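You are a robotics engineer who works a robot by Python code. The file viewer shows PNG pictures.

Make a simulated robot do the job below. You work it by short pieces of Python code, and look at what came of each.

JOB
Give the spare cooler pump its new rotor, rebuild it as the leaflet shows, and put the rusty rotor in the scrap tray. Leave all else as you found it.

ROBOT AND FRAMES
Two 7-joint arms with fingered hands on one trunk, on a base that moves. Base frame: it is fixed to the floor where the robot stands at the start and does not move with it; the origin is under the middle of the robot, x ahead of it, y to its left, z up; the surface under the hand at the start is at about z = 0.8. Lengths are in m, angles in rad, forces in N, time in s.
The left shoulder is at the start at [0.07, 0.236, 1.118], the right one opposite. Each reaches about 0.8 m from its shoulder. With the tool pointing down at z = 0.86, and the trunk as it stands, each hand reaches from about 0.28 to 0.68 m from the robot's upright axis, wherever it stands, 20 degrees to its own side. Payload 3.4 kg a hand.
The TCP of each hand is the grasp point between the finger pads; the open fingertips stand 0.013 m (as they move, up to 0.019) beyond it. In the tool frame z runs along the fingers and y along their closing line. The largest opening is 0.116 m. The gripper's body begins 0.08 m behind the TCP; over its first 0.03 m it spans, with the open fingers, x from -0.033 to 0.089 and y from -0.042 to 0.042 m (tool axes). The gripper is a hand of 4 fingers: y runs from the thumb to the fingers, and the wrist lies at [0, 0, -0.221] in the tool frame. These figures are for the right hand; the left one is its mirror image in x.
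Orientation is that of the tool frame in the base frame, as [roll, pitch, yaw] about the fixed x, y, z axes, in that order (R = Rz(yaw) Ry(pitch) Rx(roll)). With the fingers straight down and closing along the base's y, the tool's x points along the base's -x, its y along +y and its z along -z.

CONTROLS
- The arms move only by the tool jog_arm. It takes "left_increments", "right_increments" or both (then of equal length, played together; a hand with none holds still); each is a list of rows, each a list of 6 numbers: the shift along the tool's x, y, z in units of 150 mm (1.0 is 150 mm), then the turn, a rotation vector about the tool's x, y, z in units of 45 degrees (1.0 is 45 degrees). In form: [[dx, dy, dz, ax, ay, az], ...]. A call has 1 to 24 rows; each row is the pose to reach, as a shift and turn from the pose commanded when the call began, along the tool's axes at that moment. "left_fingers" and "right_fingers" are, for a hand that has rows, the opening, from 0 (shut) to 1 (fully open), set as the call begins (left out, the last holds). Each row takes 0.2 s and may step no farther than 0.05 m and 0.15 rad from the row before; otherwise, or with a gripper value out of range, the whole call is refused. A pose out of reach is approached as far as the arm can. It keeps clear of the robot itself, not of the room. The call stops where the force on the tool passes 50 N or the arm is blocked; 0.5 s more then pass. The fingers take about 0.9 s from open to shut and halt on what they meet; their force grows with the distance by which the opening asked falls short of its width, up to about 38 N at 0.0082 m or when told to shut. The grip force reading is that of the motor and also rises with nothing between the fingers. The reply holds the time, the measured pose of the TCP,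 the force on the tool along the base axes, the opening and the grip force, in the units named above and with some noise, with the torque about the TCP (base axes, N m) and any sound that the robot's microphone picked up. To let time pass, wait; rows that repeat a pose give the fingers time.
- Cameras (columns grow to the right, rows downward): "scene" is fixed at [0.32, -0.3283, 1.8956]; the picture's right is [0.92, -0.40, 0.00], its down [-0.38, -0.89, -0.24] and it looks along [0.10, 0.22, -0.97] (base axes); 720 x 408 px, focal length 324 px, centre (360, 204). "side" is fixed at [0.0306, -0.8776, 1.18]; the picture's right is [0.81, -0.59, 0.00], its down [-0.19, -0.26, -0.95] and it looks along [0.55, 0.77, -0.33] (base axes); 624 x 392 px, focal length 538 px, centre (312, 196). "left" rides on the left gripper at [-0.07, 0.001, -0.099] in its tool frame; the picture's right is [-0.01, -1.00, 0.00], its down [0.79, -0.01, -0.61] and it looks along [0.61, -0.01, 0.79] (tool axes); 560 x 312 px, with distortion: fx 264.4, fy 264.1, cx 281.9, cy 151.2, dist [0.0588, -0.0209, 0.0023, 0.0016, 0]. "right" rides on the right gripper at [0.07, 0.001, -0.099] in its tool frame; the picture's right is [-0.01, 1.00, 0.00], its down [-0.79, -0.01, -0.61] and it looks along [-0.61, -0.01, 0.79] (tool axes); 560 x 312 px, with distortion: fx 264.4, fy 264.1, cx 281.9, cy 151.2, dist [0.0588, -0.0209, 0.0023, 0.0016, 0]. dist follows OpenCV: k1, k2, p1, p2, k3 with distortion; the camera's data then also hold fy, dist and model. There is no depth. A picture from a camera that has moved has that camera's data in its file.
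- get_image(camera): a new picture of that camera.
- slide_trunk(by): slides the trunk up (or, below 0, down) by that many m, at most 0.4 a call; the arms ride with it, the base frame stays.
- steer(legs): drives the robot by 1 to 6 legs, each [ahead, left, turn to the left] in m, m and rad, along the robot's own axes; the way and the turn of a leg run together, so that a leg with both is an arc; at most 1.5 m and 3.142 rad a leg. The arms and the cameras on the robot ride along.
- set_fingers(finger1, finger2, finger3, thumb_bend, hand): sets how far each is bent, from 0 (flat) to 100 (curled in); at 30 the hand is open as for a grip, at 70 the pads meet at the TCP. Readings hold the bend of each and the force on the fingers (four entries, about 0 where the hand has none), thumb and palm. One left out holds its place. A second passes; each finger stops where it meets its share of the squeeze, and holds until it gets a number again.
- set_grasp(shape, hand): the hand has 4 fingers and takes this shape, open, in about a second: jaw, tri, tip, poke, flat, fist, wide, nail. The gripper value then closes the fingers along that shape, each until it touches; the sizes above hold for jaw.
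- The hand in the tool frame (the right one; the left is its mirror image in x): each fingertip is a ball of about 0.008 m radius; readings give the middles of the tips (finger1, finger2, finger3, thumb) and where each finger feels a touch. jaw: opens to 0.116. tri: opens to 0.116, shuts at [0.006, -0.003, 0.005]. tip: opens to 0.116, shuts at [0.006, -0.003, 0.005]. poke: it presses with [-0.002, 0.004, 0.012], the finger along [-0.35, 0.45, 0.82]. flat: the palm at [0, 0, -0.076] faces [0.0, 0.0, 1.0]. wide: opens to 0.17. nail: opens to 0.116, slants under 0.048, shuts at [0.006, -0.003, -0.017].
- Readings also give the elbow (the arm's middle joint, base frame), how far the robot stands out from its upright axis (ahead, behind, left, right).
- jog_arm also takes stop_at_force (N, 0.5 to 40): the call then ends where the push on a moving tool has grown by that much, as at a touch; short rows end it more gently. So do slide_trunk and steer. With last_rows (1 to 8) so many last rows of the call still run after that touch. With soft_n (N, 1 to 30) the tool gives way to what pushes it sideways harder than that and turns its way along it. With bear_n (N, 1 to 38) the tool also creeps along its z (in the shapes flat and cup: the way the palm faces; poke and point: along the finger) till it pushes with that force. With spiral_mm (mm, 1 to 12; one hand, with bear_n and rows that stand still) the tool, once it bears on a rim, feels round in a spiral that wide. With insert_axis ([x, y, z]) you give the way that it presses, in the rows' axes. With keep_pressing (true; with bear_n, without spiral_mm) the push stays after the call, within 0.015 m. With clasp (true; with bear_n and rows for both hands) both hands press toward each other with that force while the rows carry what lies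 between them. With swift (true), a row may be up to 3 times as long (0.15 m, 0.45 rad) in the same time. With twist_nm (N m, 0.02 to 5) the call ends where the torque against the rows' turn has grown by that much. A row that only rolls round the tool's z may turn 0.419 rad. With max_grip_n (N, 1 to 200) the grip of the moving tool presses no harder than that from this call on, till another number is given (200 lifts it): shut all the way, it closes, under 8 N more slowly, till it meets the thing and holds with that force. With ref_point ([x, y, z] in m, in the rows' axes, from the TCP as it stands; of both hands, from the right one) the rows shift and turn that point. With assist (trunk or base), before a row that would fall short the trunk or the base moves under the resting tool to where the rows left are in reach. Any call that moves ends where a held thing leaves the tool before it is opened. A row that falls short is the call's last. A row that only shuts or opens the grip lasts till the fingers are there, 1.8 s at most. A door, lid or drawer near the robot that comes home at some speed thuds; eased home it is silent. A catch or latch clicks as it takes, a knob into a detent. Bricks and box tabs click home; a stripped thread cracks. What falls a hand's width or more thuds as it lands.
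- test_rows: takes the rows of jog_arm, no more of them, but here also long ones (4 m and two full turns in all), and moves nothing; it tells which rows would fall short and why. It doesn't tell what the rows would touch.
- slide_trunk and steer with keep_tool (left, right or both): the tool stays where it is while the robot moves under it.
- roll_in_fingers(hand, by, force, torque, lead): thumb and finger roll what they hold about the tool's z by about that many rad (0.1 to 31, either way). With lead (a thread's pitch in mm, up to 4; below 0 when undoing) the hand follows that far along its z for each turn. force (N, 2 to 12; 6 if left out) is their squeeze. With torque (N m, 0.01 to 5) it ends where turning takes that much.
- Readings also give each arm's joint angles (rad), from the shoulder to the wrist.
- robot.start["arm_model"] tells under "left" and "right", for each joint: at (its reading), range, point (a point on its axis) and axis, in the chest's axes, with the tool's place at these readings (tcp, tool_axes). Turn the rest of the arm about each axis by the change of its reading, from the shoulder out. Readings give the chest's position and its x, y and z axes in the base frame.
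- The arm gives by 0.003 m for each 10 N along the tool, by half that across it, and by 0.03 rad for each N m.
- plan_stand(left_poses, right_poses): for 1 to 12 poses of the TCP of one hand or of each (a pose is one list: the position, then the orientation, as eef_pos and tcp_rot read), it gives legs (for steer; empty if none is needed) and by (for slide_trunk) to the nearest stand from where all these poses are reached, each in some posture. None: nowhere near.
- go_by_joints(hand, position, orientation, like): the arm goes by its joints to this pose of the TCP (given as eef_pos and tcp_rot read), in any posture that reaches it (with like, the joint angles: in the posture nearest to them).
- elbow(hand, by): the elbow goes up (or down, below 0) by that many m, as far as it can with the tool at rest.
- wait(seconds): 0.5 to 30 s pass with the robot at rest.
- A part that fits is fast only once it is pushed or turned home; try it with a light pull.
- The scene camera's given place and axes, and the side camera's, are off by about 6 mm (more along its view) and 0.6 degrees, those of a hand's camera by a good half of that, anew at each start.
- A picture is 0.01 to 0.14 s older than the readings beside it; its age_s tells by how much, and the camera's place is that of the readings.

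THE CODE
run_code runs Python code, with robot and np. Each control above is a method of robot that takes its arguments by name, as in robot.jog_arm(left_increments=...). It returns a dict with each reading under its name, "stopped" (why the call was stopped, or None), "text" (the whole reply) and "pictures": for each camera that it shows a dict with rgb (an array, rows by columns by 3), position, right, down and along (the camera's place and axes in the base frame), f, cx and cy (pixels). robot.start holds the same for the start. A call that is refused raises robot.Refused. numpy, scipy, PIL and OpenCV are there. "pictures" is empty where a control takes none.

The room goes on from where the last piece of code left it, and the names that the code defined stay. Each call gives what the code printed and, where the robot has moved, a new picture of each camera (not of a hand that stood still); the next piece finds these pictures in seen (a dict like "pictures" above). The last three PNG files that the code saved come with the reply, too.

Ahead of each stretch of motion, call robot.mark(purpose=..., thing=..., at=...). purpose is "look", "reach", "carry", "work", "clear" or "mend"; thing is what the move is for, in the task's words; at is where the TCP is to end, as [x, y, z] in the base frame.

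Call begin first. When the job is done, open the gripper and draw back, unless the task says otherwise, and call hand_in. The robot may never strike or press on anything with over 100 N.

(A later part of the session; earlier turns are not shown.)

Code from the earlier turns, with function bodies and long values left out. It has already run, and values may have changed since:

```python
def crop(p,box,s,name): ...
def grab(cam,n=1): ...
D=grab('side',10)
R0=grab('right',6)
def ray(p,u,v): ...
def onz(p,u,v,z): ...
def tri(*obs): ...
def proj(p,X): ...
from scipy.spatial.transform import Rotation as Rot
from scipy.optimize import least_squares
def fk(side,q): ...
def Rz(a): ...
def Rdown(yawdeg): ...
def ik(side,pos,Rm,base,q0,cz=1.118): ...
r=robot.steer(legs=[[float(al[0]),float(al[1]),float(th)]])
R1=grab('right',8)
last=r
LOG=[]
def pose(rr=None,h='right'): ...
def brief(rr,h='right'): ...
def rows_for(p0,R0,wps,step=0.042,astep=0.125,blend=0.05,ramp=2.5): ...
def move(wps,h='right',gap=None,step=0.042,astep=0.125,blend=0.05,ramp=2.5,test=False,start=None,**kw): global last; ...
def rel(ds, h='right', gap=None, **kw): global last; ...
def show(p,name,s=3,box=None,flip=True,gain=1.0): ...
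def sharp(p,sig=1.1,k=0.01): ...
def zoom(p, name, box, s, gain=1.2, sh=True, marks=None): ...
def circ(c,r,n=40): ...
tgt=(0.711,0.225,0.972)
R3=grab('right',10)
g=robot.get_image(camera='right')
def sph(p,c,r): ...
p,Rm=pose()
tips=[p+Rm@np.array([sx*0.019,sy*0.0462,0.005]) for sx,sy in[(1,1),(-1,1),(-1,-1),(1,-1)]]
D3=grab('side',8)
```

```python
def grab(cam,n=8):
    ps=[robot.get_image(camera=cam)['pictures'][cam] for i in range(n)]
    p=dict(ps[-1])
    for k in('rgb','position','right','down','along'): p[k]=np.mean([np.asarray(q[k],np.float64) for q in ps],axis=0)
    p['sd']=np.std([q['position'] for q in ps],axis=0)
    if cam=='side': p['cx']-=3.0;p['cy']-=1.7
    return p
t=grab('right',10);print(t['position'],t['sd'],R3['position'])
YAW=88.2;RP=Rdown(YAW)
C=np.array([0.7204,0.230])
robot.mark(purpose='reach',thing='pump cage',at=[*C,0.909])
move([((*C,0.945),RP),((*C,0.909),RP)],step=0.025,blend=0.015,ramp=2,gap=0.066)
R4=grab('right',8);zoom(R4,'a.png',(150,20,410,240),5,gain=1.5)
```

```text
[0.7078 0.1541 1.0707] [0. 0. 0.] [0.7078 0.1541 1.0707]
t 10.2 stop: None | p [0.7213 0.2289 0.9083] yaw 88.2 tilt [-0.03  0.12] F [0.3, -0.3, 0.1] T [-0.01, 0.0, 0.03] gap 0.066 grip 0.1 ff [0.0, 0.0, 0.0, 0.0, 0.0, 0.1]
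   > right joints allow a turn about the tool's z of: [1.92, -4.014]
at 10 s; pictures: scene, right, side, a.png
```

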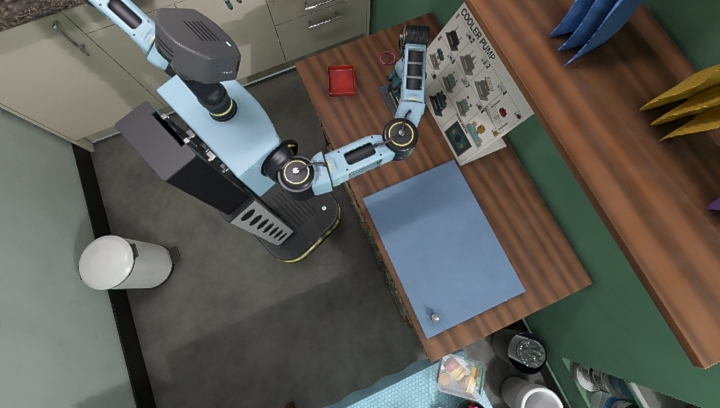

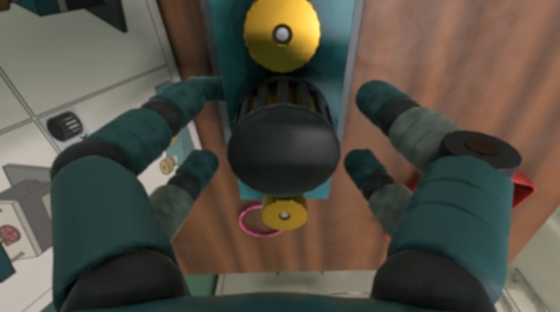

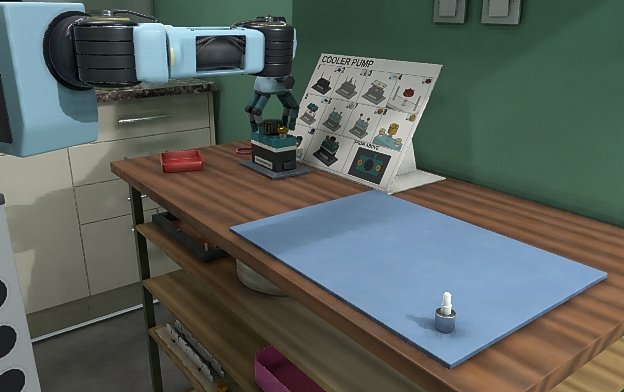

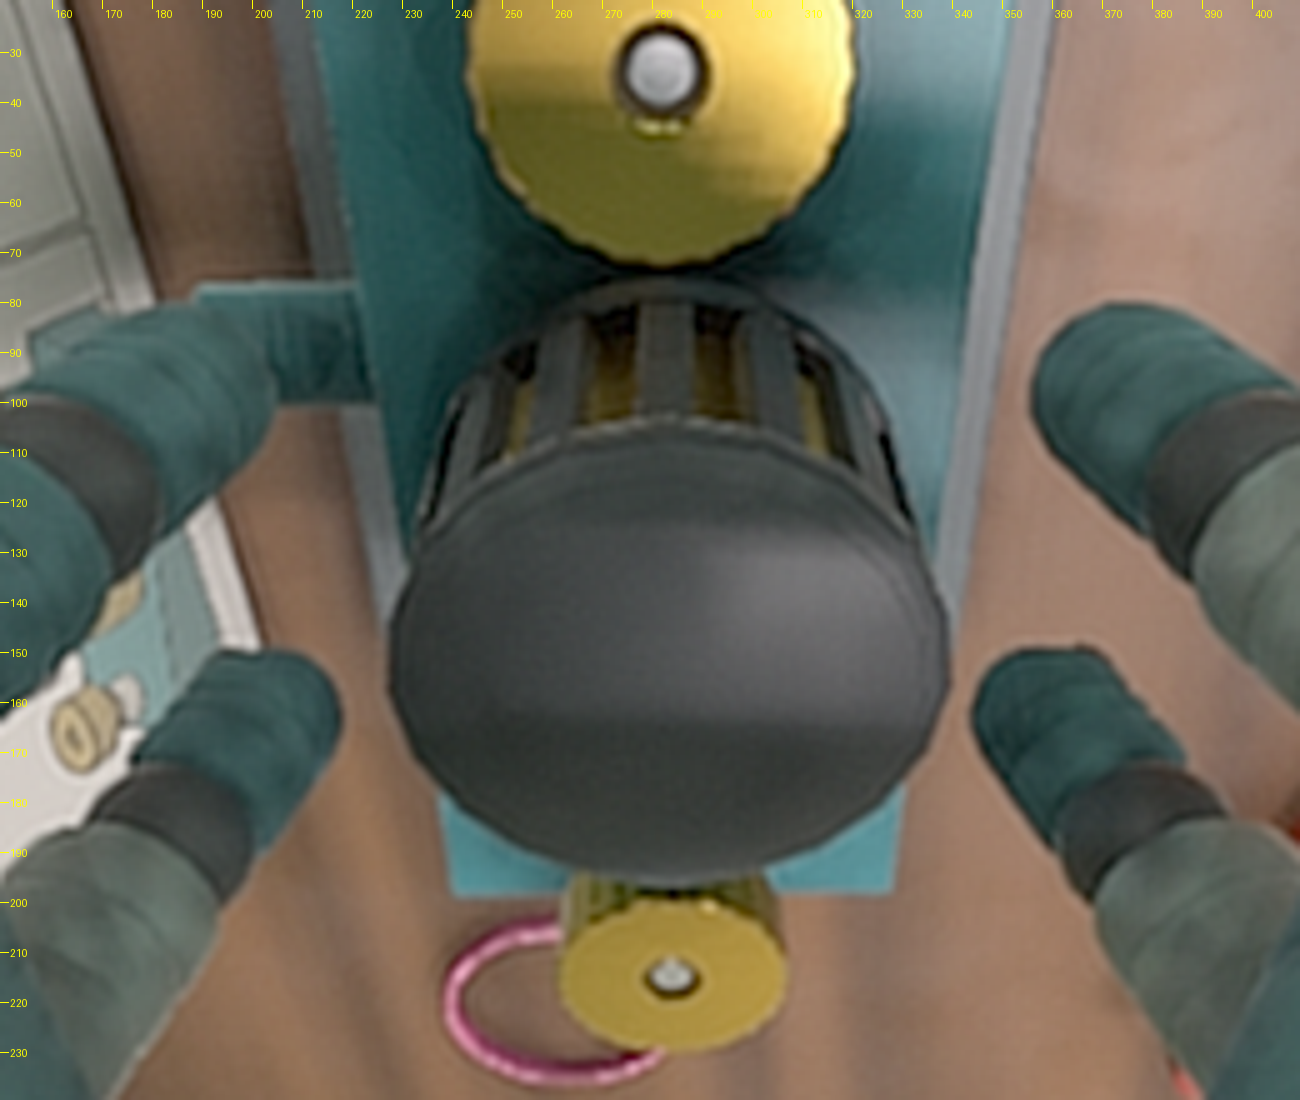

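```python
print('studN',tri((R3,262.8,14.5),(R4,281.7,33.9)),tri((R1,244.5,178.9),(R3,262.8,14.5),(R4,281.7,33.9)))
print('studF',tri((R3,267.8,155.3),(R4,283.7,214.3)),tri((R1,315.8,200.3),(R3,267.8,155.3),(R4,283.7,214.3)))
def camR(p):
    M=np.c_[p['right'],p['down'],p['along']];U,_,Vt=np.linalg.svd(M);return U@Vt
REL=[]
def addrel(rr,pic):
    p,Rm=pose(rr);REL.append((Rm.T@(pic['position']-p),Rm.T@camR(pic)))
addrel(robot.start,R0);addrel(r,R1);addrel(last,R4)
REL.append((np.array([0.071,0.0005,-0.0996]),np.c_[[-0.0102,0.9999,0.0005],[-0.7942,-0.0079,-0.6075],[-0.6075,-0.0066,0.7944]]))
for a,b in REL: print(a,b[:,2],b[:,0])
print(last['pictures'].keys(), last['right_fingertips'])
print(onz(R4,283,104,0.9175),onz(R4,283,196.5,0.9175),onz(R4,227.5,152,0.9175),onz(R4,339.3,152,0.9175))
```

```text
studN (array([0.7183, 0.1804, 0.9215]), [0.0001, 0.0001]) (array([0.7186, 0.1819, 0.9118]), [0.0011, 0.0005, 0.0009])
studF (array([0.7216, 0.2775, 0.9129]), [0.0005, 0.0005]) (array([0.7215, 0.2781, 0.9118]), [0.0007, 0.0007, 0.0005])
[ 0.0694  0.0005 -0.1006] [-0.6089 -0.0058  0.7932] [-0.0102  0.9999 -0.0005]
[ 0.072   0.0012 -0.1005] [-0.6055 -0.0052  0.7958] [-0.0082  1.      0.0003]
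[ 0.0699  0.0019 -0.1009] [-0.6079 -0.0061  0.794 ] [-0.0097  1.      0.0003]
[ 0.071   0.0005 -0.0996] [-0.6075 -0.0066  0.7944] [-0.0102  0.9999  0.0005]
dict_keys([]) [[0.0188, 0.0413, 0.005], [-0.019, 0.0408, 0.0053], [-0.0191, -0.0416, 0.0053], [0.0188, -0.0411, 0.0051]]
[0.7188 0.2064 0.9175] [0.7208 0.258  0.9175] [0.7439 0.2287 0.9175] [0.6951 0.2307 0.9175]
at 10 s; pictures: none, as the robot has not moved
```

```python
CT=np.array([0.0703,0.001,-0.0995])
CR=Rot.from_matrix([b if abs(np.linalg.det(b)-1)<1e-6 else (lambda U,s,Vt:U@Vt)(*np.linalg.svd(b)) for a,b in REL]).mean().as_matrix()
def tcp_of(pic):
    Rm=camR(pic)@CR.T;return np.array(pic['position'])-Rm@CT,Rm
_pose=pose
def pose(rr=None,h='right'):
    if h=='right' and (rr is None or rr is last):
        return tcp_of(robot.get_image(camera='right')['pictures']['right'])
    return _pose(rr,h)
print(pose()[0])
robot.mark(purpose='work',thing='pump cage',at=[0.72,0.2295,0.96])
p,_=pose();d=np.array([0.7198,0.2296,p[2]])-p
rel([d,d,d,d],gap=0,max_grip_n=16)
print(last['right_fingertips'])
G={}
G['cap']=(pose(),np.array(last['right_fingertips']))
rel([(0,0,z) for z in (0.002,0.004,0.006,0.008)],stop_at_force=12)
R5=grab('right',6);D5=grab('side',6);zoom(R5,'a.png',(150,20,410,240),4,gain=1.5);zoom(D5,'b.png',(225,80,325,185),9,sh=False)
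```

```text
[0.7205 0.2294 0.9098]
t 12.8 stop: None | p [0.7202 0.2283 0.9087] yaw 88.3 tilt [-0.17  0.22] F [-0.5, -1.6, -0.1] T [0.05, 0.02, 0.04] gap 0.0293 grip 16.2 ff [14.4, 15.8, 15.2, 0.0, 13.2, 0.0]
   > right_mean force: [-0.05, -1.27, -0.56]
   > right_touch: [[0.0148, 0.0182, 0.0038], [-0.0167, 0.0188, 0.0044], [-0.0168, -0.0183, 0.0041], [0.0163, -0.0163, 0.0036]]
   > right joints allow a turn about the tool's z of: [1.92, -4.014]
[[0.0191, 0.0219, 0.0041], [-0.0197, 0.0245, 0.0054], [-0.0187, -0.0234, 0.0047], [0.02, -0.0203, 0.0044]]
t 14.0 stop: None | p [0.7214 0.2315 0.918 ] yaw 88.2 tilt [-0.02  0.19] F [-0.4, 0.4, -0.2] T [0.04, -0.02, -0.01] gap 0.0293 grip 16.1 ff [13.5, 16.3, 16.0, 0.0, 13.3, 0.0]
   > right_touch: [[0.0151, 0.0179, 0.0042], [-0.0169, 0.0188, 0.0051], [-0.017, -0.0181, 0.0041], [0.0161, -0.0156, 0.0041]]
   > right joints allow a turn about the tool's z of: [1.92, -4.014]
   > heard: pop
at 14 s; pictures: scene, right, side, a.png, b.png
```

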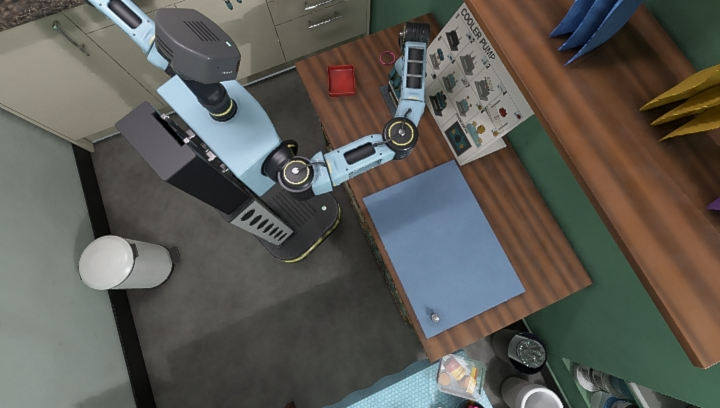

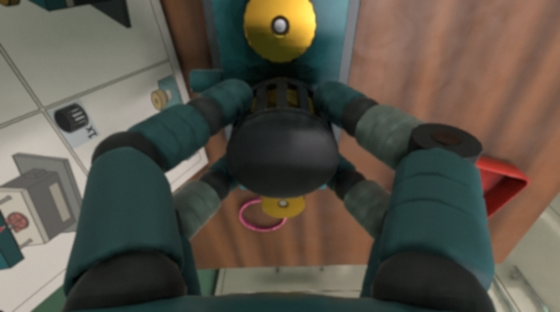

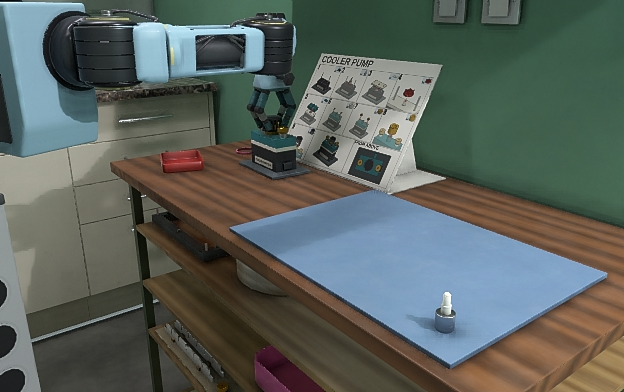

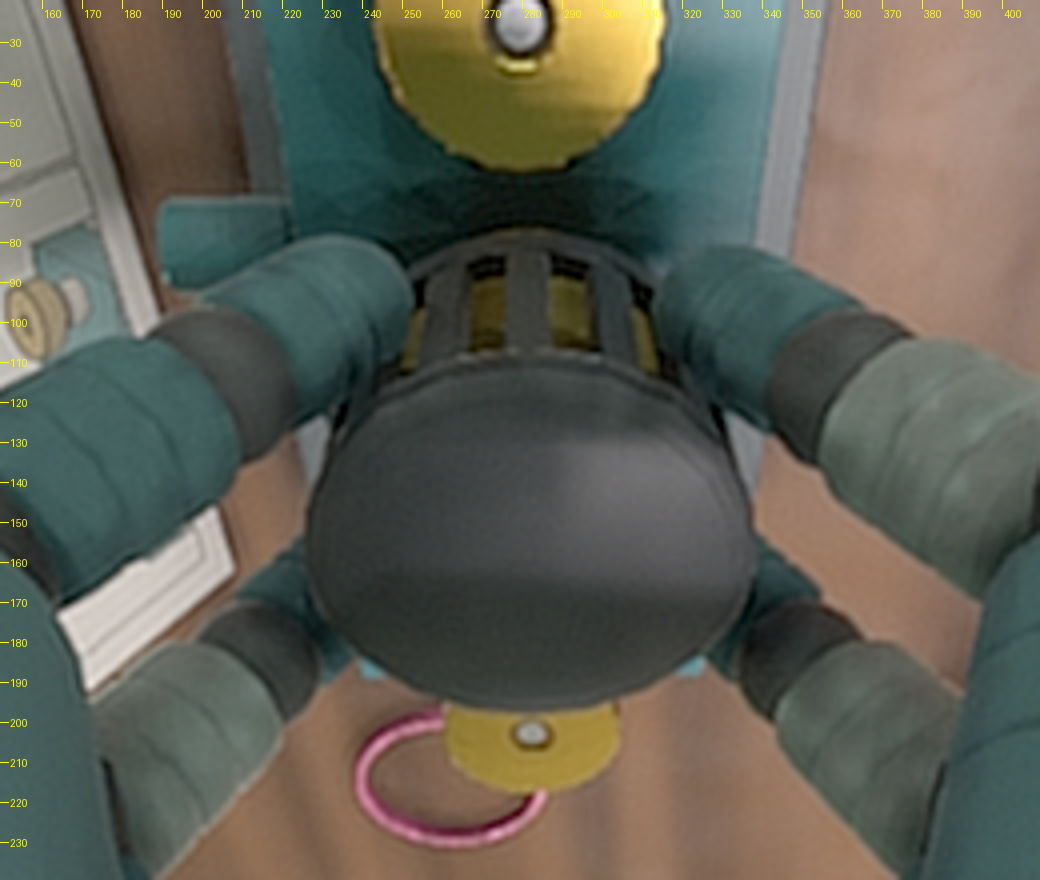

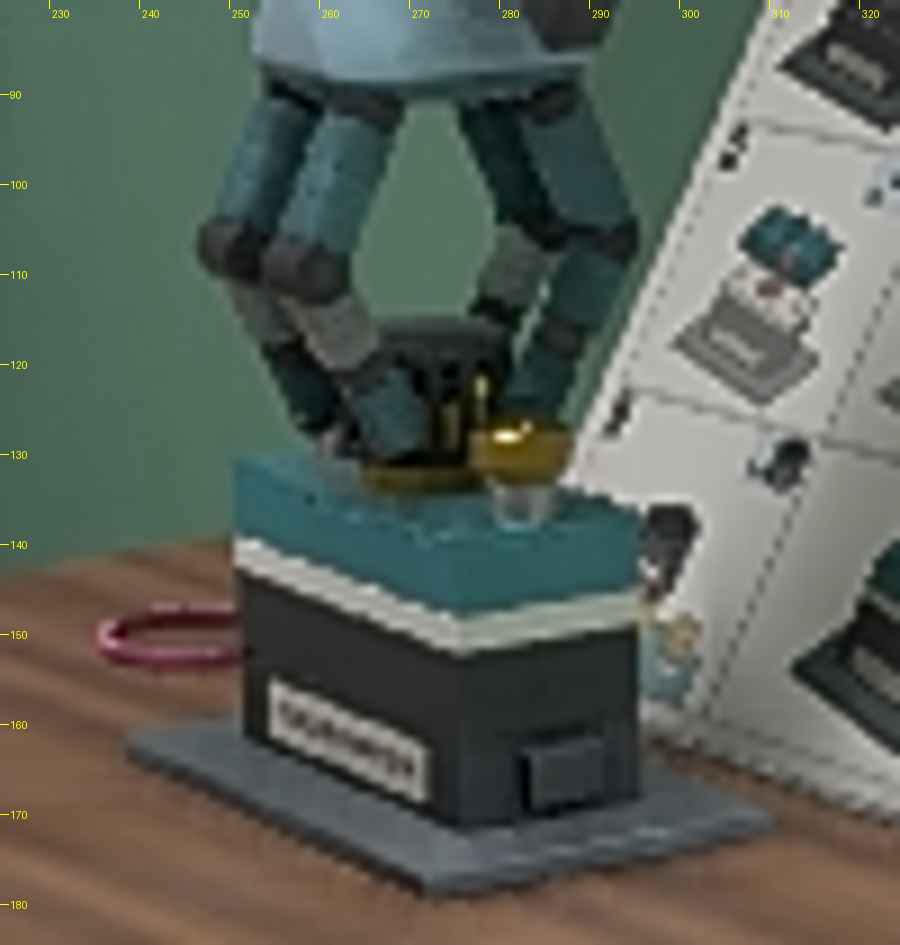

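```python
SL={'cage':(0.70,-0.335),'sponge':(0.725,-0.255),'imp':(0.635,-0.27),'nutN':(0.72,-0.18),'nutF':(0.63,-0.19),'spN':(0.71,-0.11),'spF':(0.625,-0.11),'plate':(0.535,-0.15),'cover':(0.54,-0.32)}
p,_=pose();x,y=SL['cage']
robot.mark(purpose='carry',thing='pump cage',at=[x,y,0.83])
move([((p[0],p[1],0.97),RP,0.02),((x,y,0.93),RP,0.07),((x,y,0.842),RP)],step=0.046)
rel([(0,0,-z) for z in np.arange(0.003,0.0241,0.003)],stop_at_force=2.5)
print(pose()[0],last['right_fingertips'])
R6=grab('right',6);zoom(R6,'a.png',(150,20,410,240),4,gain=1.5)
```

```text
t 18.8 stop: None | p [ 0.6997 -0.3364  0.8406] yaw 88.2 tilt [-0.08 -0.11] F [0.1, 0.2, -0.5] T [0.0, -0.02, -0.01] gap 0.0285 grip 15.9 ff [12.5, 17.5, 18.0, 0.0, 12.5, 0.1]
   > right_touch: [[0.0153, 0.0163, 0.0045], [-0.0181, 0.019, 0.0035], [-0.0184, -0.0187, 0.0042], [0.0159, -0.0157, 0.0037]]
   > right joints allow a turn about the tool's z of: [2.967, -2.793]
t 20.8 stop: stopped in row 8 (right hand): the force on the tool changed by as much as was asked; the commanded pose now lies on the row's line, as far along as the tool got | p [ 0.7012 -0.3369  0.8263] yaw 88.2 tilt [-0.   -0.09] F [0.1, 1.0, -0.3] T [0.01, 0.03, -0.01] gap 0.0287 grip 15.9 ff [12.6, 18.4, 18.7, 0.0, 12.3, 0.0]
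   > right_touch: [[0.0156, 0.0174, 0.0038], [-0.0172, 0.0189, 0.0034], [-0.0182, -0.0196, 0.0039], [0.0143, -0.0164, 0.0035]]
   > right joints allow a turn about the tool's z of: [2.967, -2.793]
   > stopped in row 8 (right hand): the force on the tool changed by as much as was asked; the commanded pose now lies on the row's line, as far along as the tool got
[ 0.7012 -0.3369  0.8263] [[0.019, 0.0202, 0.0042], [-0.0185, 0.0241, 0.0039], [-0.0187, -0.0234, 0.0047], [0.0188, -0.0202, 0.0039]]
at 21 s; pictures: scene, right, side, a.png
```

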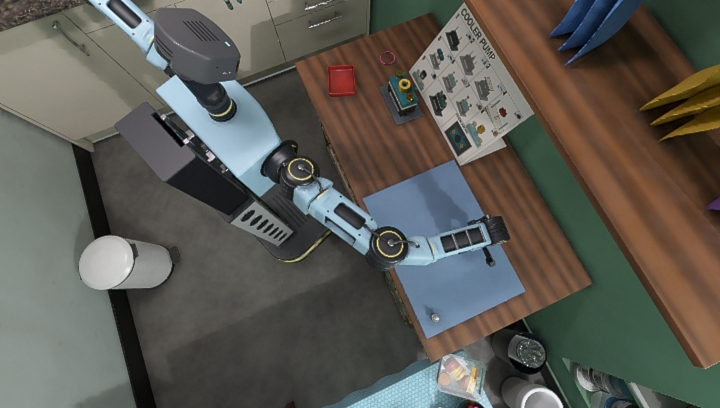

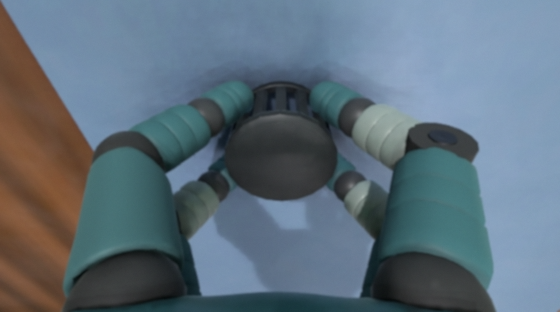

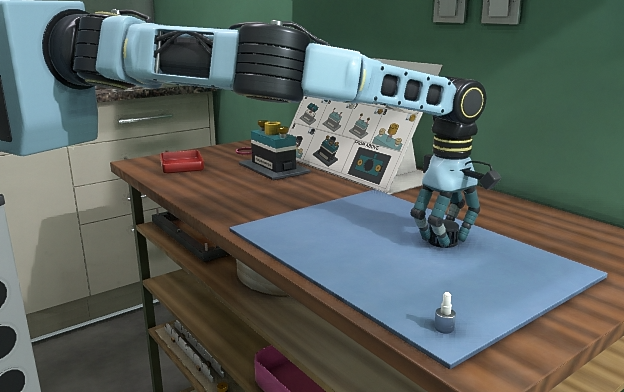

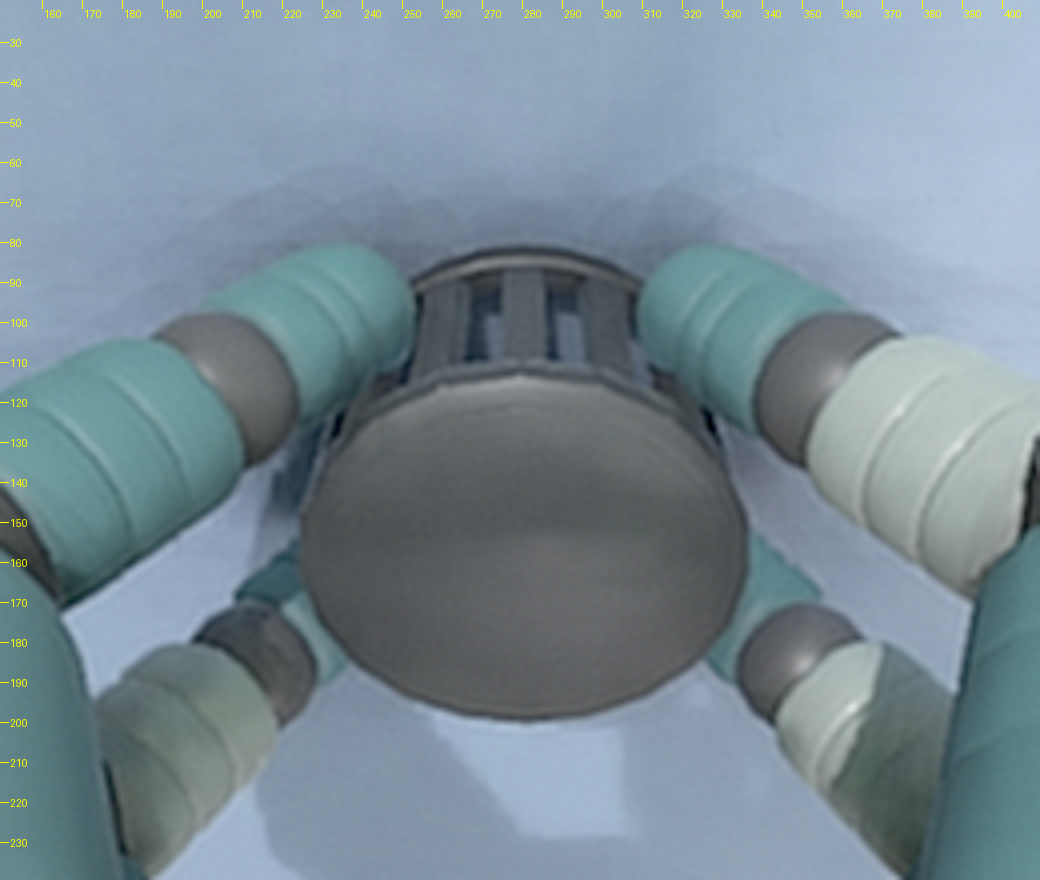

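```python
def move(wps,h='right',gap=None,step=0.045,astep=0.125,blend=0.05,ramp=2.5,test=False,hold=0,tail=0,**kw):
    global last
    p0,R0=pose(None,h)
    rows=[[0.]*6]*hold+rows_for(p0,R0,wps,step,astep,blend,ramp)
    rows+=[rows[-1]]*tail
    if test:
        print(len(rows),robot.test_rows(**{h+'_increments':rows})['text']);return
    assert len(rows)<=24,len(rows)
    a={h+'_increments':rows}
    if gap is not None: a[h+'_fingers']=float(np.clip(gap/0.116,0,1))
    last=robot.jog_arm(**a,**kw);LOG.append(last['text']);brief(last,h);return last
def brief(rr,h='right'):
    p,Rm=pose(rr,h)
    tilt=np.degrees(Rm[:2,2]); yaw=np.degrees(np.arctan2(-Rm[1,0],-Rm[0,0]))
    print('t',rr['time'],'| p',p,'read',rr[h+'_eef_pos'],'yaw %.1f'%yaw,'tilt',tilt.round(2),'F',rr[h+'_ft_force'],'T',rr[h+'_torque'],'gap',rr[h+'_finger_gap'],'grip',rr[h+'_gripper_force'],'ff',rr[h+'_finger forces'])
    for ln in rr['text'].split('\n'):
        k=ln.split(':')[0]
        if 'joints allow' in k: continue
        if not(k.startswith('left_') or k.startswith('right_') or k in('time','trunk travel left (down, up)','robot x, y, heading','stands out','chest position','chest axes')): print('   >',ln)
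        elif k.startswith(h) and ('touch' in k or 'mean' in k): print('   >',ln)
PUT={'cage':pose()}
p,_=pose()
robot.mark(purpose='clear',thing='pump cage',at=[p[0],p[1],0.88])
robot.mark(purpose='reach',thing='sponge filter',at=[0.72,0.2295,0.94])
move([((p[0],p[1],0.90),RP,0.04),((0.72,0.2295,0.99),RP,0.05),((0.72,0.2295,0.94),RP)],gap=0.056,hold=1,step=0.046)
R7=grab('right',6);zoom(R7,'a.png',(170,0,400,210),5,gain=1.5)
```

```text
t 26.4 | p [0.7189 0.2287 0.9399] read [0.7199, 0.2294, 0.9398] yaw 88.2 tilt [-0.11  0.11] F [0.6, 0.1, 0.4] T [-0.01, 0.02, 0.01] gap 0.0566 grip 0.0 ff [0.0, 0.0, 0.0, 0.0, 0.0, 0.1]
at 26 s; pictures: scene, right, side, a.png
```

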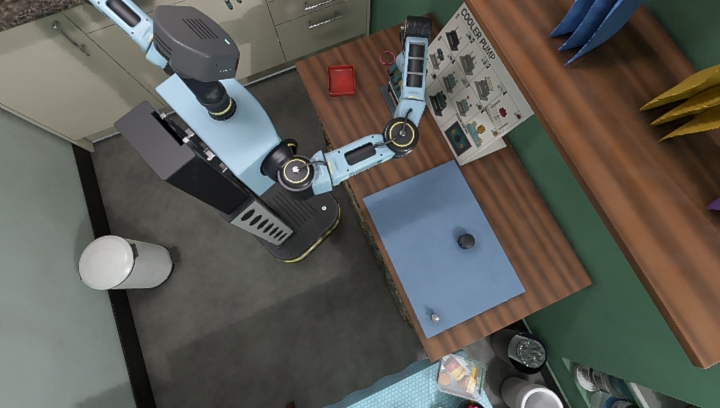

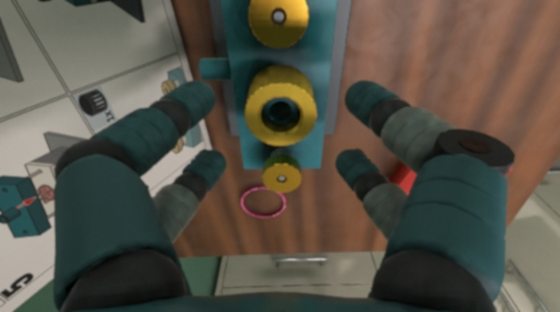

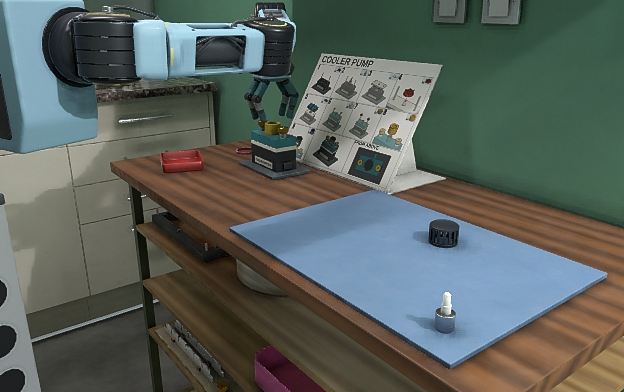

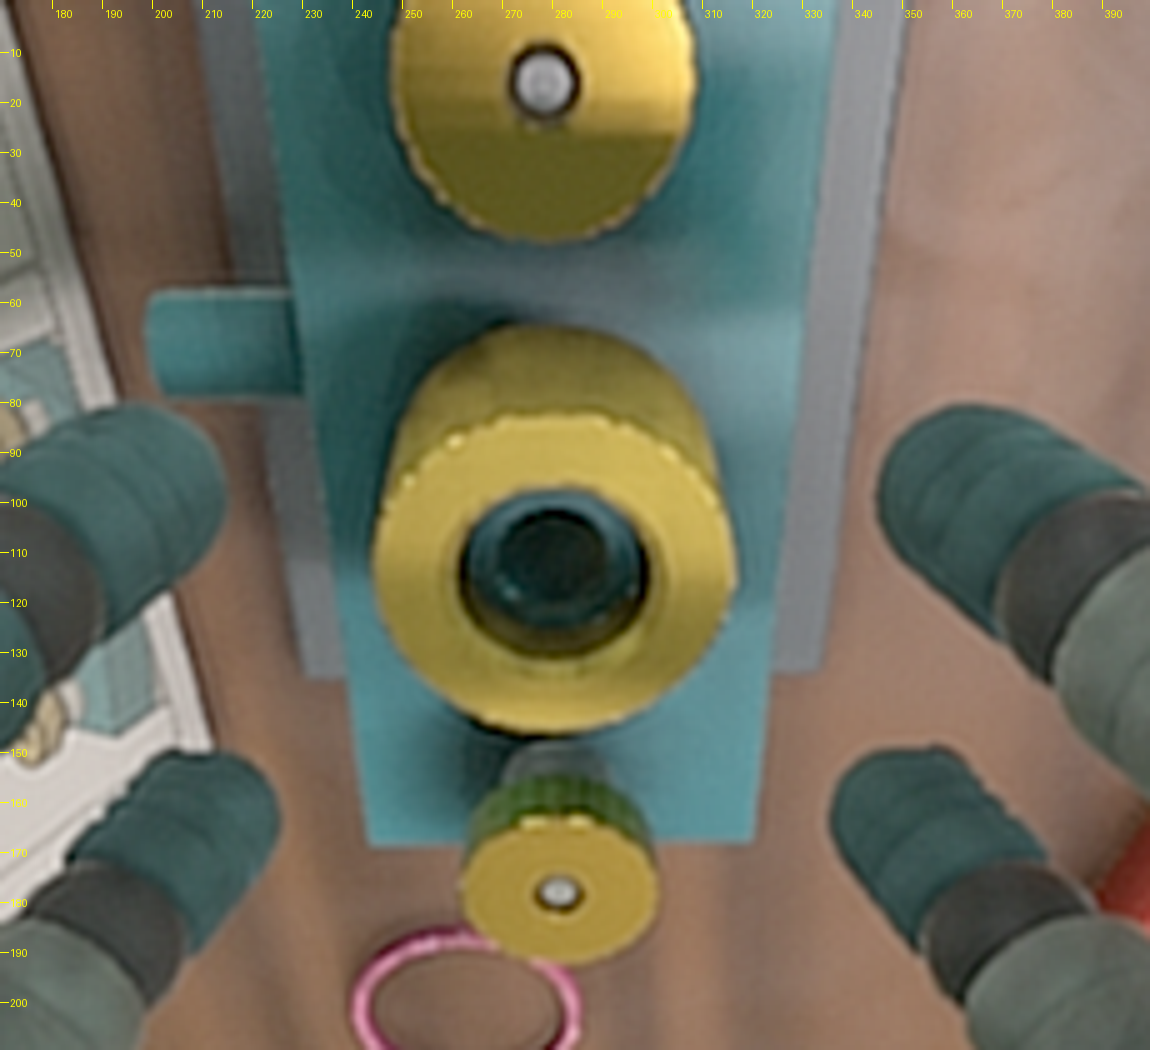

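```python
OBS=[(R1,(244.5,178.9),(315.8,200.3)),(R3,(262.8,14.5),(267.8,155.3)),(R4,(281.7,33.9),(283.7,214.3)),(R5,(279.75,25.5),(282.25,202.75)),(R7,(278.5,16.1),(281.1,177.9))]
def corr(p,x):
    Rc=camR(p);q=dict(p);q['position']=p['position']+Rc@x[:3];M=Rc@Rot.from_rotvec(x[3:6]).as_matrix()
    q['right'],q['down'],q['along']=M.T;return q
def res(x):
    N=x[6:9];F=np.r_[x[9:11],x[8]];o=[]
    for p,a,b in OBS:
        q=corr(p,x);o+=list(proj(q,N)-a)+list(proj(q,F)-b)
    return np.r_[o,x[:3]/0.0015,x[3:6]/0.005]
s=least_squares(res,np.r_[np.zeros(6),0.7186,0.1819,0.912,0.7215,0.278],x_scale=0.001)
print(s.x,np.linalg.norm(s.x[9:11]-s.x[6:8]));print(s.fun[:-6].reshape(-1,4))
for nm,(u,v) in {'spL':(244,112),'spR':(316.7,112),'spT':(280,82),'spB':(280,146.3)}.items(): print(nm,onz(R7,u,v,0.912))
```

```text
[ 0.0005 -0.0004 -0.0004 -0.0049  0.0018 -0.0013  0.7183  0.1827  0.9131
  0.721   0.2785] 0.09580401875754373
[[ 0.5546  0.0766 -0.2035 -0.0222]
 [ 0.1493  0.9782  0.3297  0.213 ]
 [-1.5493  1.0039 -1.1109  0.7613]
 [ 2.8323 -3.1718  1.8417 -1.6231]
 [-1.6177  1.5945 -1.0193  0.8496]]
spL [0.7392 0.2282 0.912 ]
spR [0.6997 0.2298 0.912 ]
spT [0.7189 0.2119 0.912 ]
spB [0.7207 0.2522 0.912 ]
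at 26 s; pictures: none, as the robot has not moved
```

```python
CMD=[np.array([0.7197,0.2293,0.9399]),RP.copy()]
def meas():
    a,Ra=tcp_of(robot.get_image(camera='right')['pictures']['right']);b,Rb=_pose(last)
    return (a+b)/2,Rot.from_matrix([Ra,Rb]).mean().as_matrix()
def brief(rr,h='right'):
    p,Rm=meas()
    tilt=np.degrees(Rm[:2,2]); yaw=np.degrees(np.arctan2(-Rm[1,0],-Rm[0,0]))
    print('t',rr['time'],'| p',p,'cmd',CMD[0],'yaw %.1f'%yaw,'tilt',tilt.round(2),'F',rr[h+'_ft_force'],'T',rr[h+'_torque'],'gap',rr[h+'_finger_gap'],'grip',rr[h+'_gripper_force'],'ff',rr[h+'_finger forces'])
    for ln in rr['text'].split('\n'):
        k=ln.split(':')[0]
        if 'joints allow' in k: continue
        if not(k.startswith('left_') or k.startswith('right_') or k in('time','trunk travel left (down, up)','robot x, y, heading','stands out','chest position','chest axes')): print('   >',ln)
        elif k.startswith(h) and ('touch' in k or 'mean' in k): print('   >',ln)
def _jog(rows,gap,kw):
    global last
    a={'right_increments':rows}
    if gap is not None: a['right_fingers']=float(np.clip(gap/0.116,0,1))
    last=robot.jog_arm(**a,**kw);LOG.append(last['text'])
    p0,R0=CMD;e=np.array(rows[-1])
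    CMD[0]=p0+R0@e[:3]*0.15;CMD[1]=R0@Rot.from_rotvec(e[3:]*np.pi/4).as_matrix()
    if last['stopped'] or 'bear_n' in kw:
        m=meas()[0];CMD[0][2]=m[2]
        if np.linalg.norm(m[:2]-CMD[0][:2])>0.003 or 'spiral_mm' in kw: print('!! resync xy',CMD[0],m);CMD[0]=m
    brief(last);return last
def move(wps,gap=None,step=0.046,astep=0.125,blend=0.05,ramp=2.5,test=False,hold=0,tail=0,**kw):
    rows=[[0.]*6]*hold+rows_for(CMD[0],CMD[1],wps,step,astep,blend,ramp)
    rows+=[rows[-1]]*tail
    if test:
        print(len(rows),robot.test_rows(right_increments=rows)['text']);return
    assert len(rows)<=24,len(rows)
    return _jog(rows,gap,kw)
def rel(ds,gap=None,**kw):
    return _jog([np.r_[CMD[1].T@np.array(d,float)/0.15,0,0,0].tolist() for d in ds],gap,kw)
def down(dist,step=0.003,f=2.5,**kw):
    n=int(np.ceil(dist/step));return rel([(0,0,-dist*(i+1)/n) for i in range(n)],stop_at_force=f,**kw)
def shut(n,rows=1): 
    return rel([(0,0,0)]*rows,gap=0,max_grip_n=n)
def tips(): return np.array(last['right_fingertips'])
C=np.array([0.7197,0.2308]);SN=np.array([0.7183,0.1827]);SF=np.array([0.7210,0.2785])
robot.mark(purpose='reach',thing='sponge filter',at=[*C,0.906])
move([((*C,0.906),RP)],step=0.02,ramp=2)
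shut(8);print(tips())
G['sponge']=(CMD[0].copy(),tips())
robot.mark(purpose='carry',thing='sponge filter',at=[*SL['sponge'],0.825])
rel([(0,0,z) for z in (0.004,0.008,0.012)],stop_at_force=10)
R8=grab('right',6);zoom(R8,'a.png',(150,20,410,240),4,gain=1.5)
```

```text
t 27.5 | p [0.7188 0.2306 0.9058] cmd [0.7197 0.2308 0.906 ] yaw 88.2 tilt [-0.08  0.02] F [0.5, 0.7, -0.7] T [0.0, 0.04, 0.0] gap 0.0566 grip 0.1 ff [0.0, 0.0, 0.0, 0.0, 0.1, 0.0]
t 29.8 | p [0.7188 0.2308 0.906 ] cmd [0.7197 0.2308 0.906 ] yaw 88.2 tilt [-0.06  0.04] F [0.0, 0.3, -0.5] T [-0.01, -0.06, 0.05] gap 0.0198 grip 8.0 ff [6.6, 6.2, 6.0, 0.0, 6.3, 0.0]
   > right_mean force: [-0.12, -0.01, 0.09]
   > right_touch: [[0.0148, 0.0119, 0.0043], [-0.0153, 0.012, 0.0042], [-0.015, -0.0126, 0.0036], [0.0152, -0.0114, 0.0043]]
[[ 0.019   0.0178  0.0041]
 [-0.0197  0.0161  0.0035]
 [-0.0184 -0.0161  0.0037]
 [ 0.019  -0.0156  0.0044]]
t 30.9 | p [0.7199 0.2301 0.9171] cmd [0.7197 0.2308 0.918 ] yaw 88.2 tilt [0.   0.03] F [0.5, 0.8, 1.0] T [0.0, 0.0, -0.02] gap 0.0198 grip 7.9 ff [6.5, 6.2, 6.1, 0.0, 6.4, 0.0]
   > right_touch: [[0.0148, 0.0119, 0.005], [-0.0147, 0.0108, 0.0039], [-0.0145, -0.0114, 0.004], [0.0156, -0.0119, 0.0041]]
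at 31 s; pictures: scene, right, side, a.png
```

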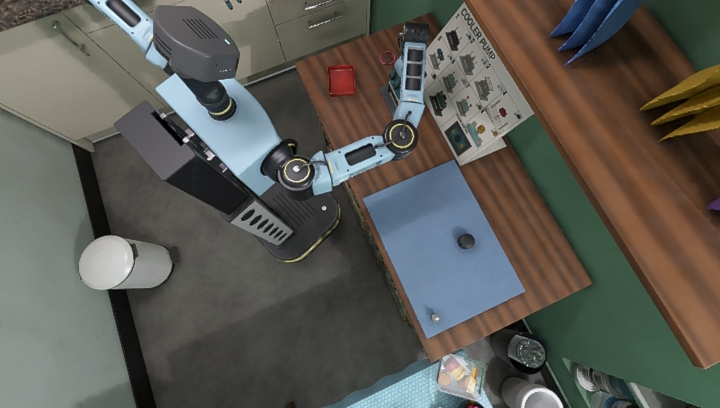

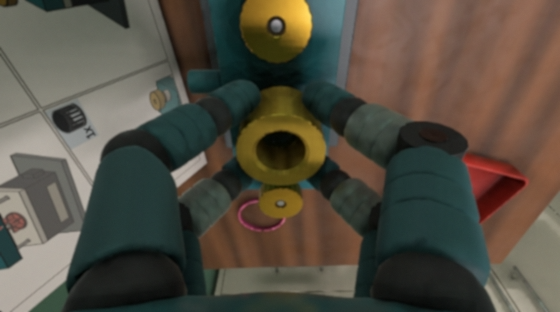

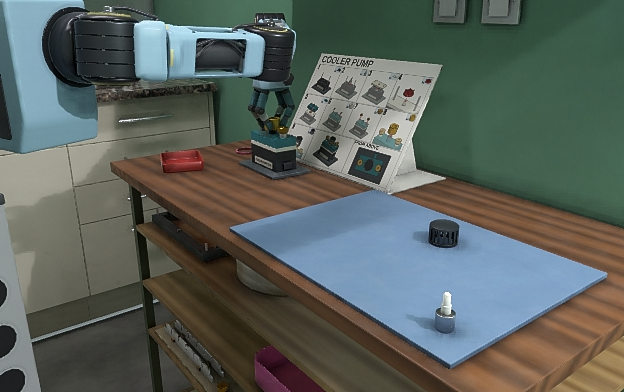

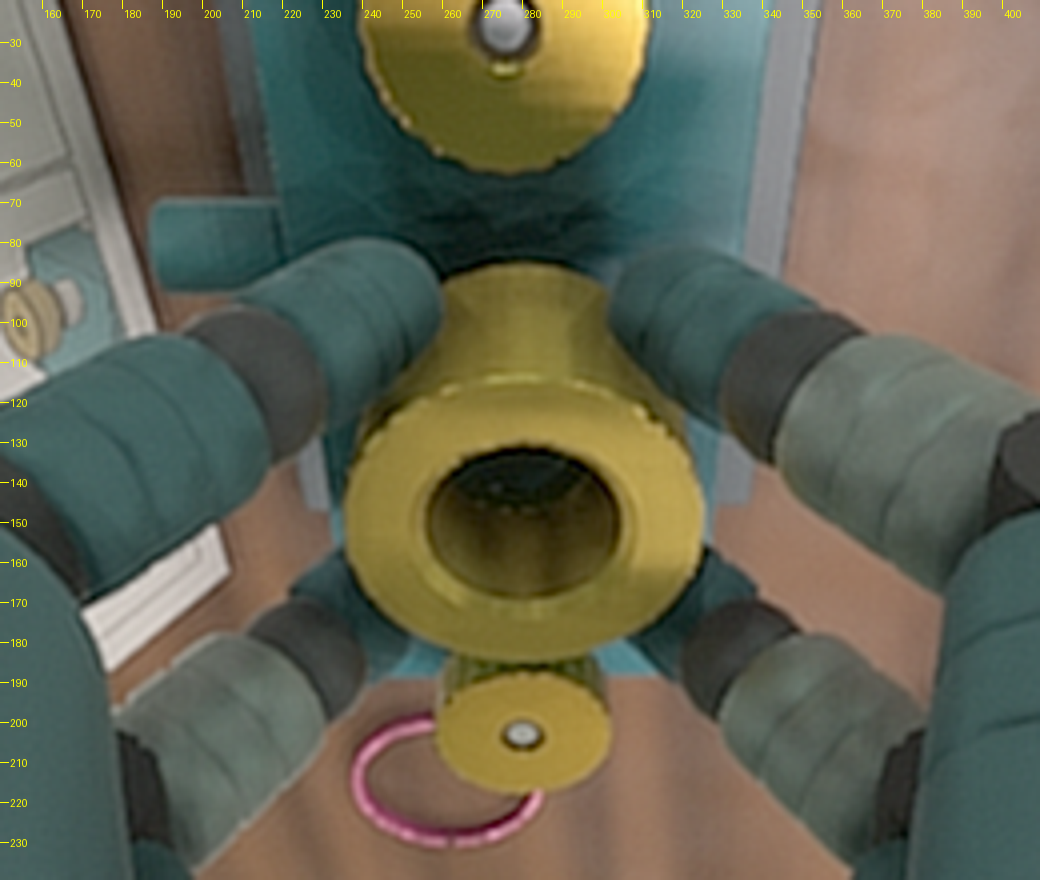

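```python
x,y=SL['sponge']
move([((*C,0.965),RP,0.02),((x,y,0.92),RP,0.07),((x,y,0.828),RP)])
down(0.014,0.002,2.0)
PUT['sponge']=(CMD[0].copy(),tips())
R9=grab('right',4);zoom(R9,'a.png',(150,20,410,240),3,gain=1.2)
```

```text
t 35.0 | p [ 0.7245 -0.2532  0.8261] cmd [ 0.725 -0.255  0.828] yaw 88.2 tilt [-0.1   0.18] F [-1.2, 0.0, -0.3] T [-0.01, 0.03, 0.01] gap 0.0198 grip 8.2 ff [6.7, 6.4, 6.9, 0.0, 6.9, 0.0]
   > right_touch: [[0.0147, 0.0123, 0.0042], [-0.0151, 0.0113, 0.0034], [-0.0135, -0.0122, 0.0036], [0.0157, -0.0121, 0.0047]]
t 36.4 | p [ 0.7239 -0.2534  0.8226] cmd [ 0.725  -0.255   0.8226] yaw 88.2 tilt [-0.12  0.14] F [0.3, 0.5, 0.8] T [0.01, -0.05, -0.04] gap 0.0197 grip 8.2 ff [7.1, 7.1, 8.0, 0.0, 7.8, 0.0]
   > right_touch: [[0.0158, 0.011, 0.0035], [-0.0146, 0.011, 0.0044], [-0.0137, -0.0126, 0.0041], [0.0156, -0.012, 0.004]]
   > stopped in row 5 (right hand): the force on the tool changed by as much as was asked; the commanded pose now lies on the row's line, as far along as the tool got
at 36 s; pictures: scene, right, side, a.png
```

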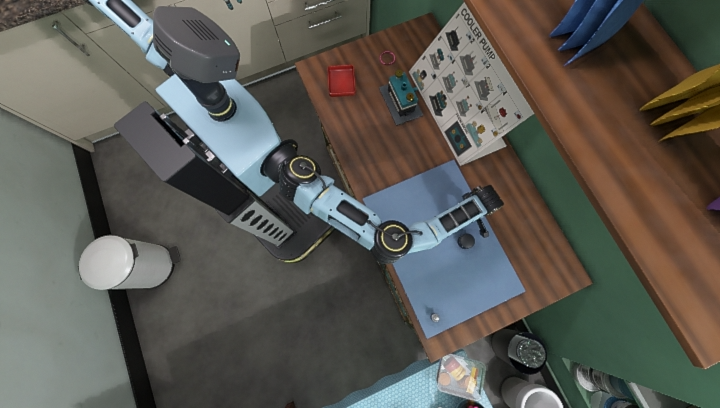

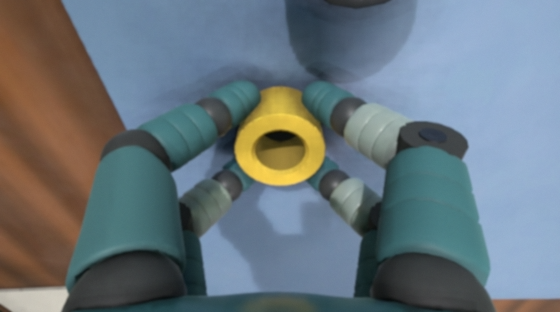

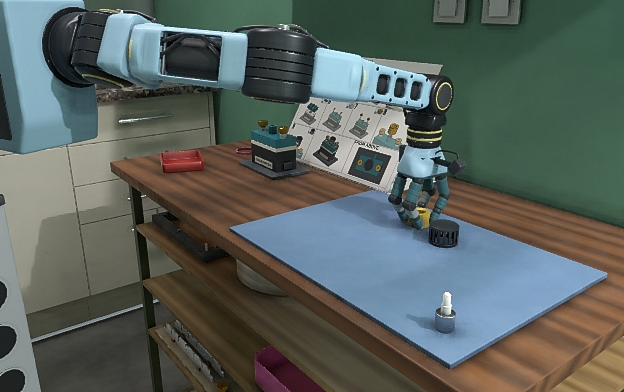

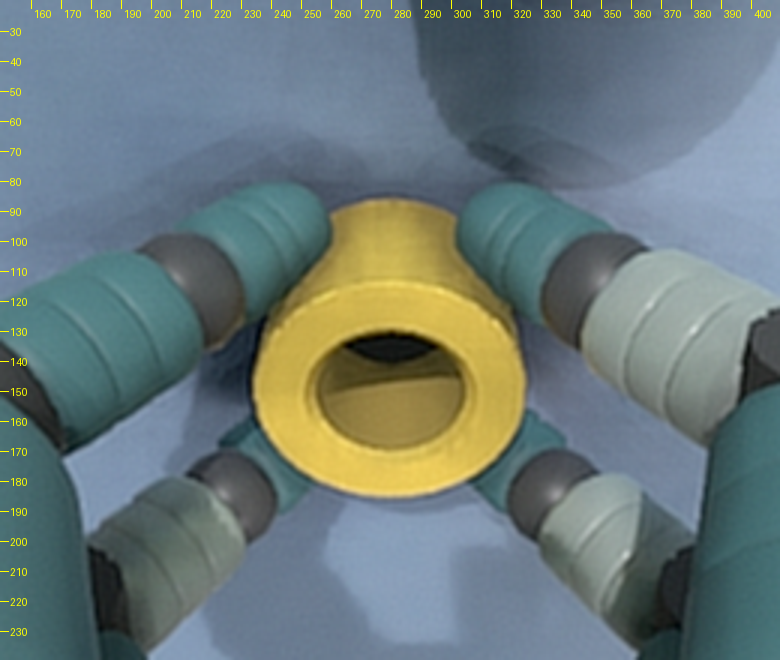

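```python
TIPOFF=np.array([0.006,-0.003,0.0])
def tcp_for(xy,z,Rm=None,off=None):
    Rm=RP if Rm is None else Rm; off=TIPOFF if off is None else off
    return np.r_[xy[0],xy[1],z]-Rm@off
p=CMD[0].copy();t=tcp_for(SN,0.95)
robot.mark(purpose='reach',thing='near thumb nut',at=t.tolist())
move([((p[0],p[1],0.89),RP,0.04),((t[0],t[1]-0.05,0.975),RP,0.05),(t,RP)],gap=0.05,hold=1)
last=robot.set_grasp(shape='tip',hand='right');brief(last);print(tips(),last['right_bend'])
R10=grab('right',6);D10=grab('side',6);zoom(R10,'a.png',(100,0,460,260),3.5,gain=1.5);zoom(D10,'b.png',(225,60,335,185),8,sh=False)
```

```text
t 41.3 | p [0.7143 0.1904 0.9504] cmd [0.7155 0.1888 0.95  ] yaw 88.2 tilt [-0.07  0.08] F [0.0, -0.5, -0.1] T [-0.01, 0.01, 0.0] gap 0.0497 grip 0.0 ff [0.0, 0.1, 0.0, 0.0, 0.0, 0.0]
t 42.2 | p [0.7144 0.1902 0.9504] cmd [0.7155 0.1888 0.95  ] yaw 88.2 tilt [-0.07  0.08] F [0.0, -0.1, -0.9] T [-0.01, -0.01, -0.03] gap 0.1156 grip 0.0 ff [0.1, 0.2, 0.0, 0.0, 0.0, 0.0]
[[ 0.0193  0.0659  0.0051]
 [-0.0192  0.0662  0.0047]
 [-0.0188 -0.064   0.0055]
 [ 0.0187 -0.0669  0.0051]] [30.0, 30.0, 31.0, 27.0]
at 42 s; pictures: scene, right, side, a.png, b.png
```

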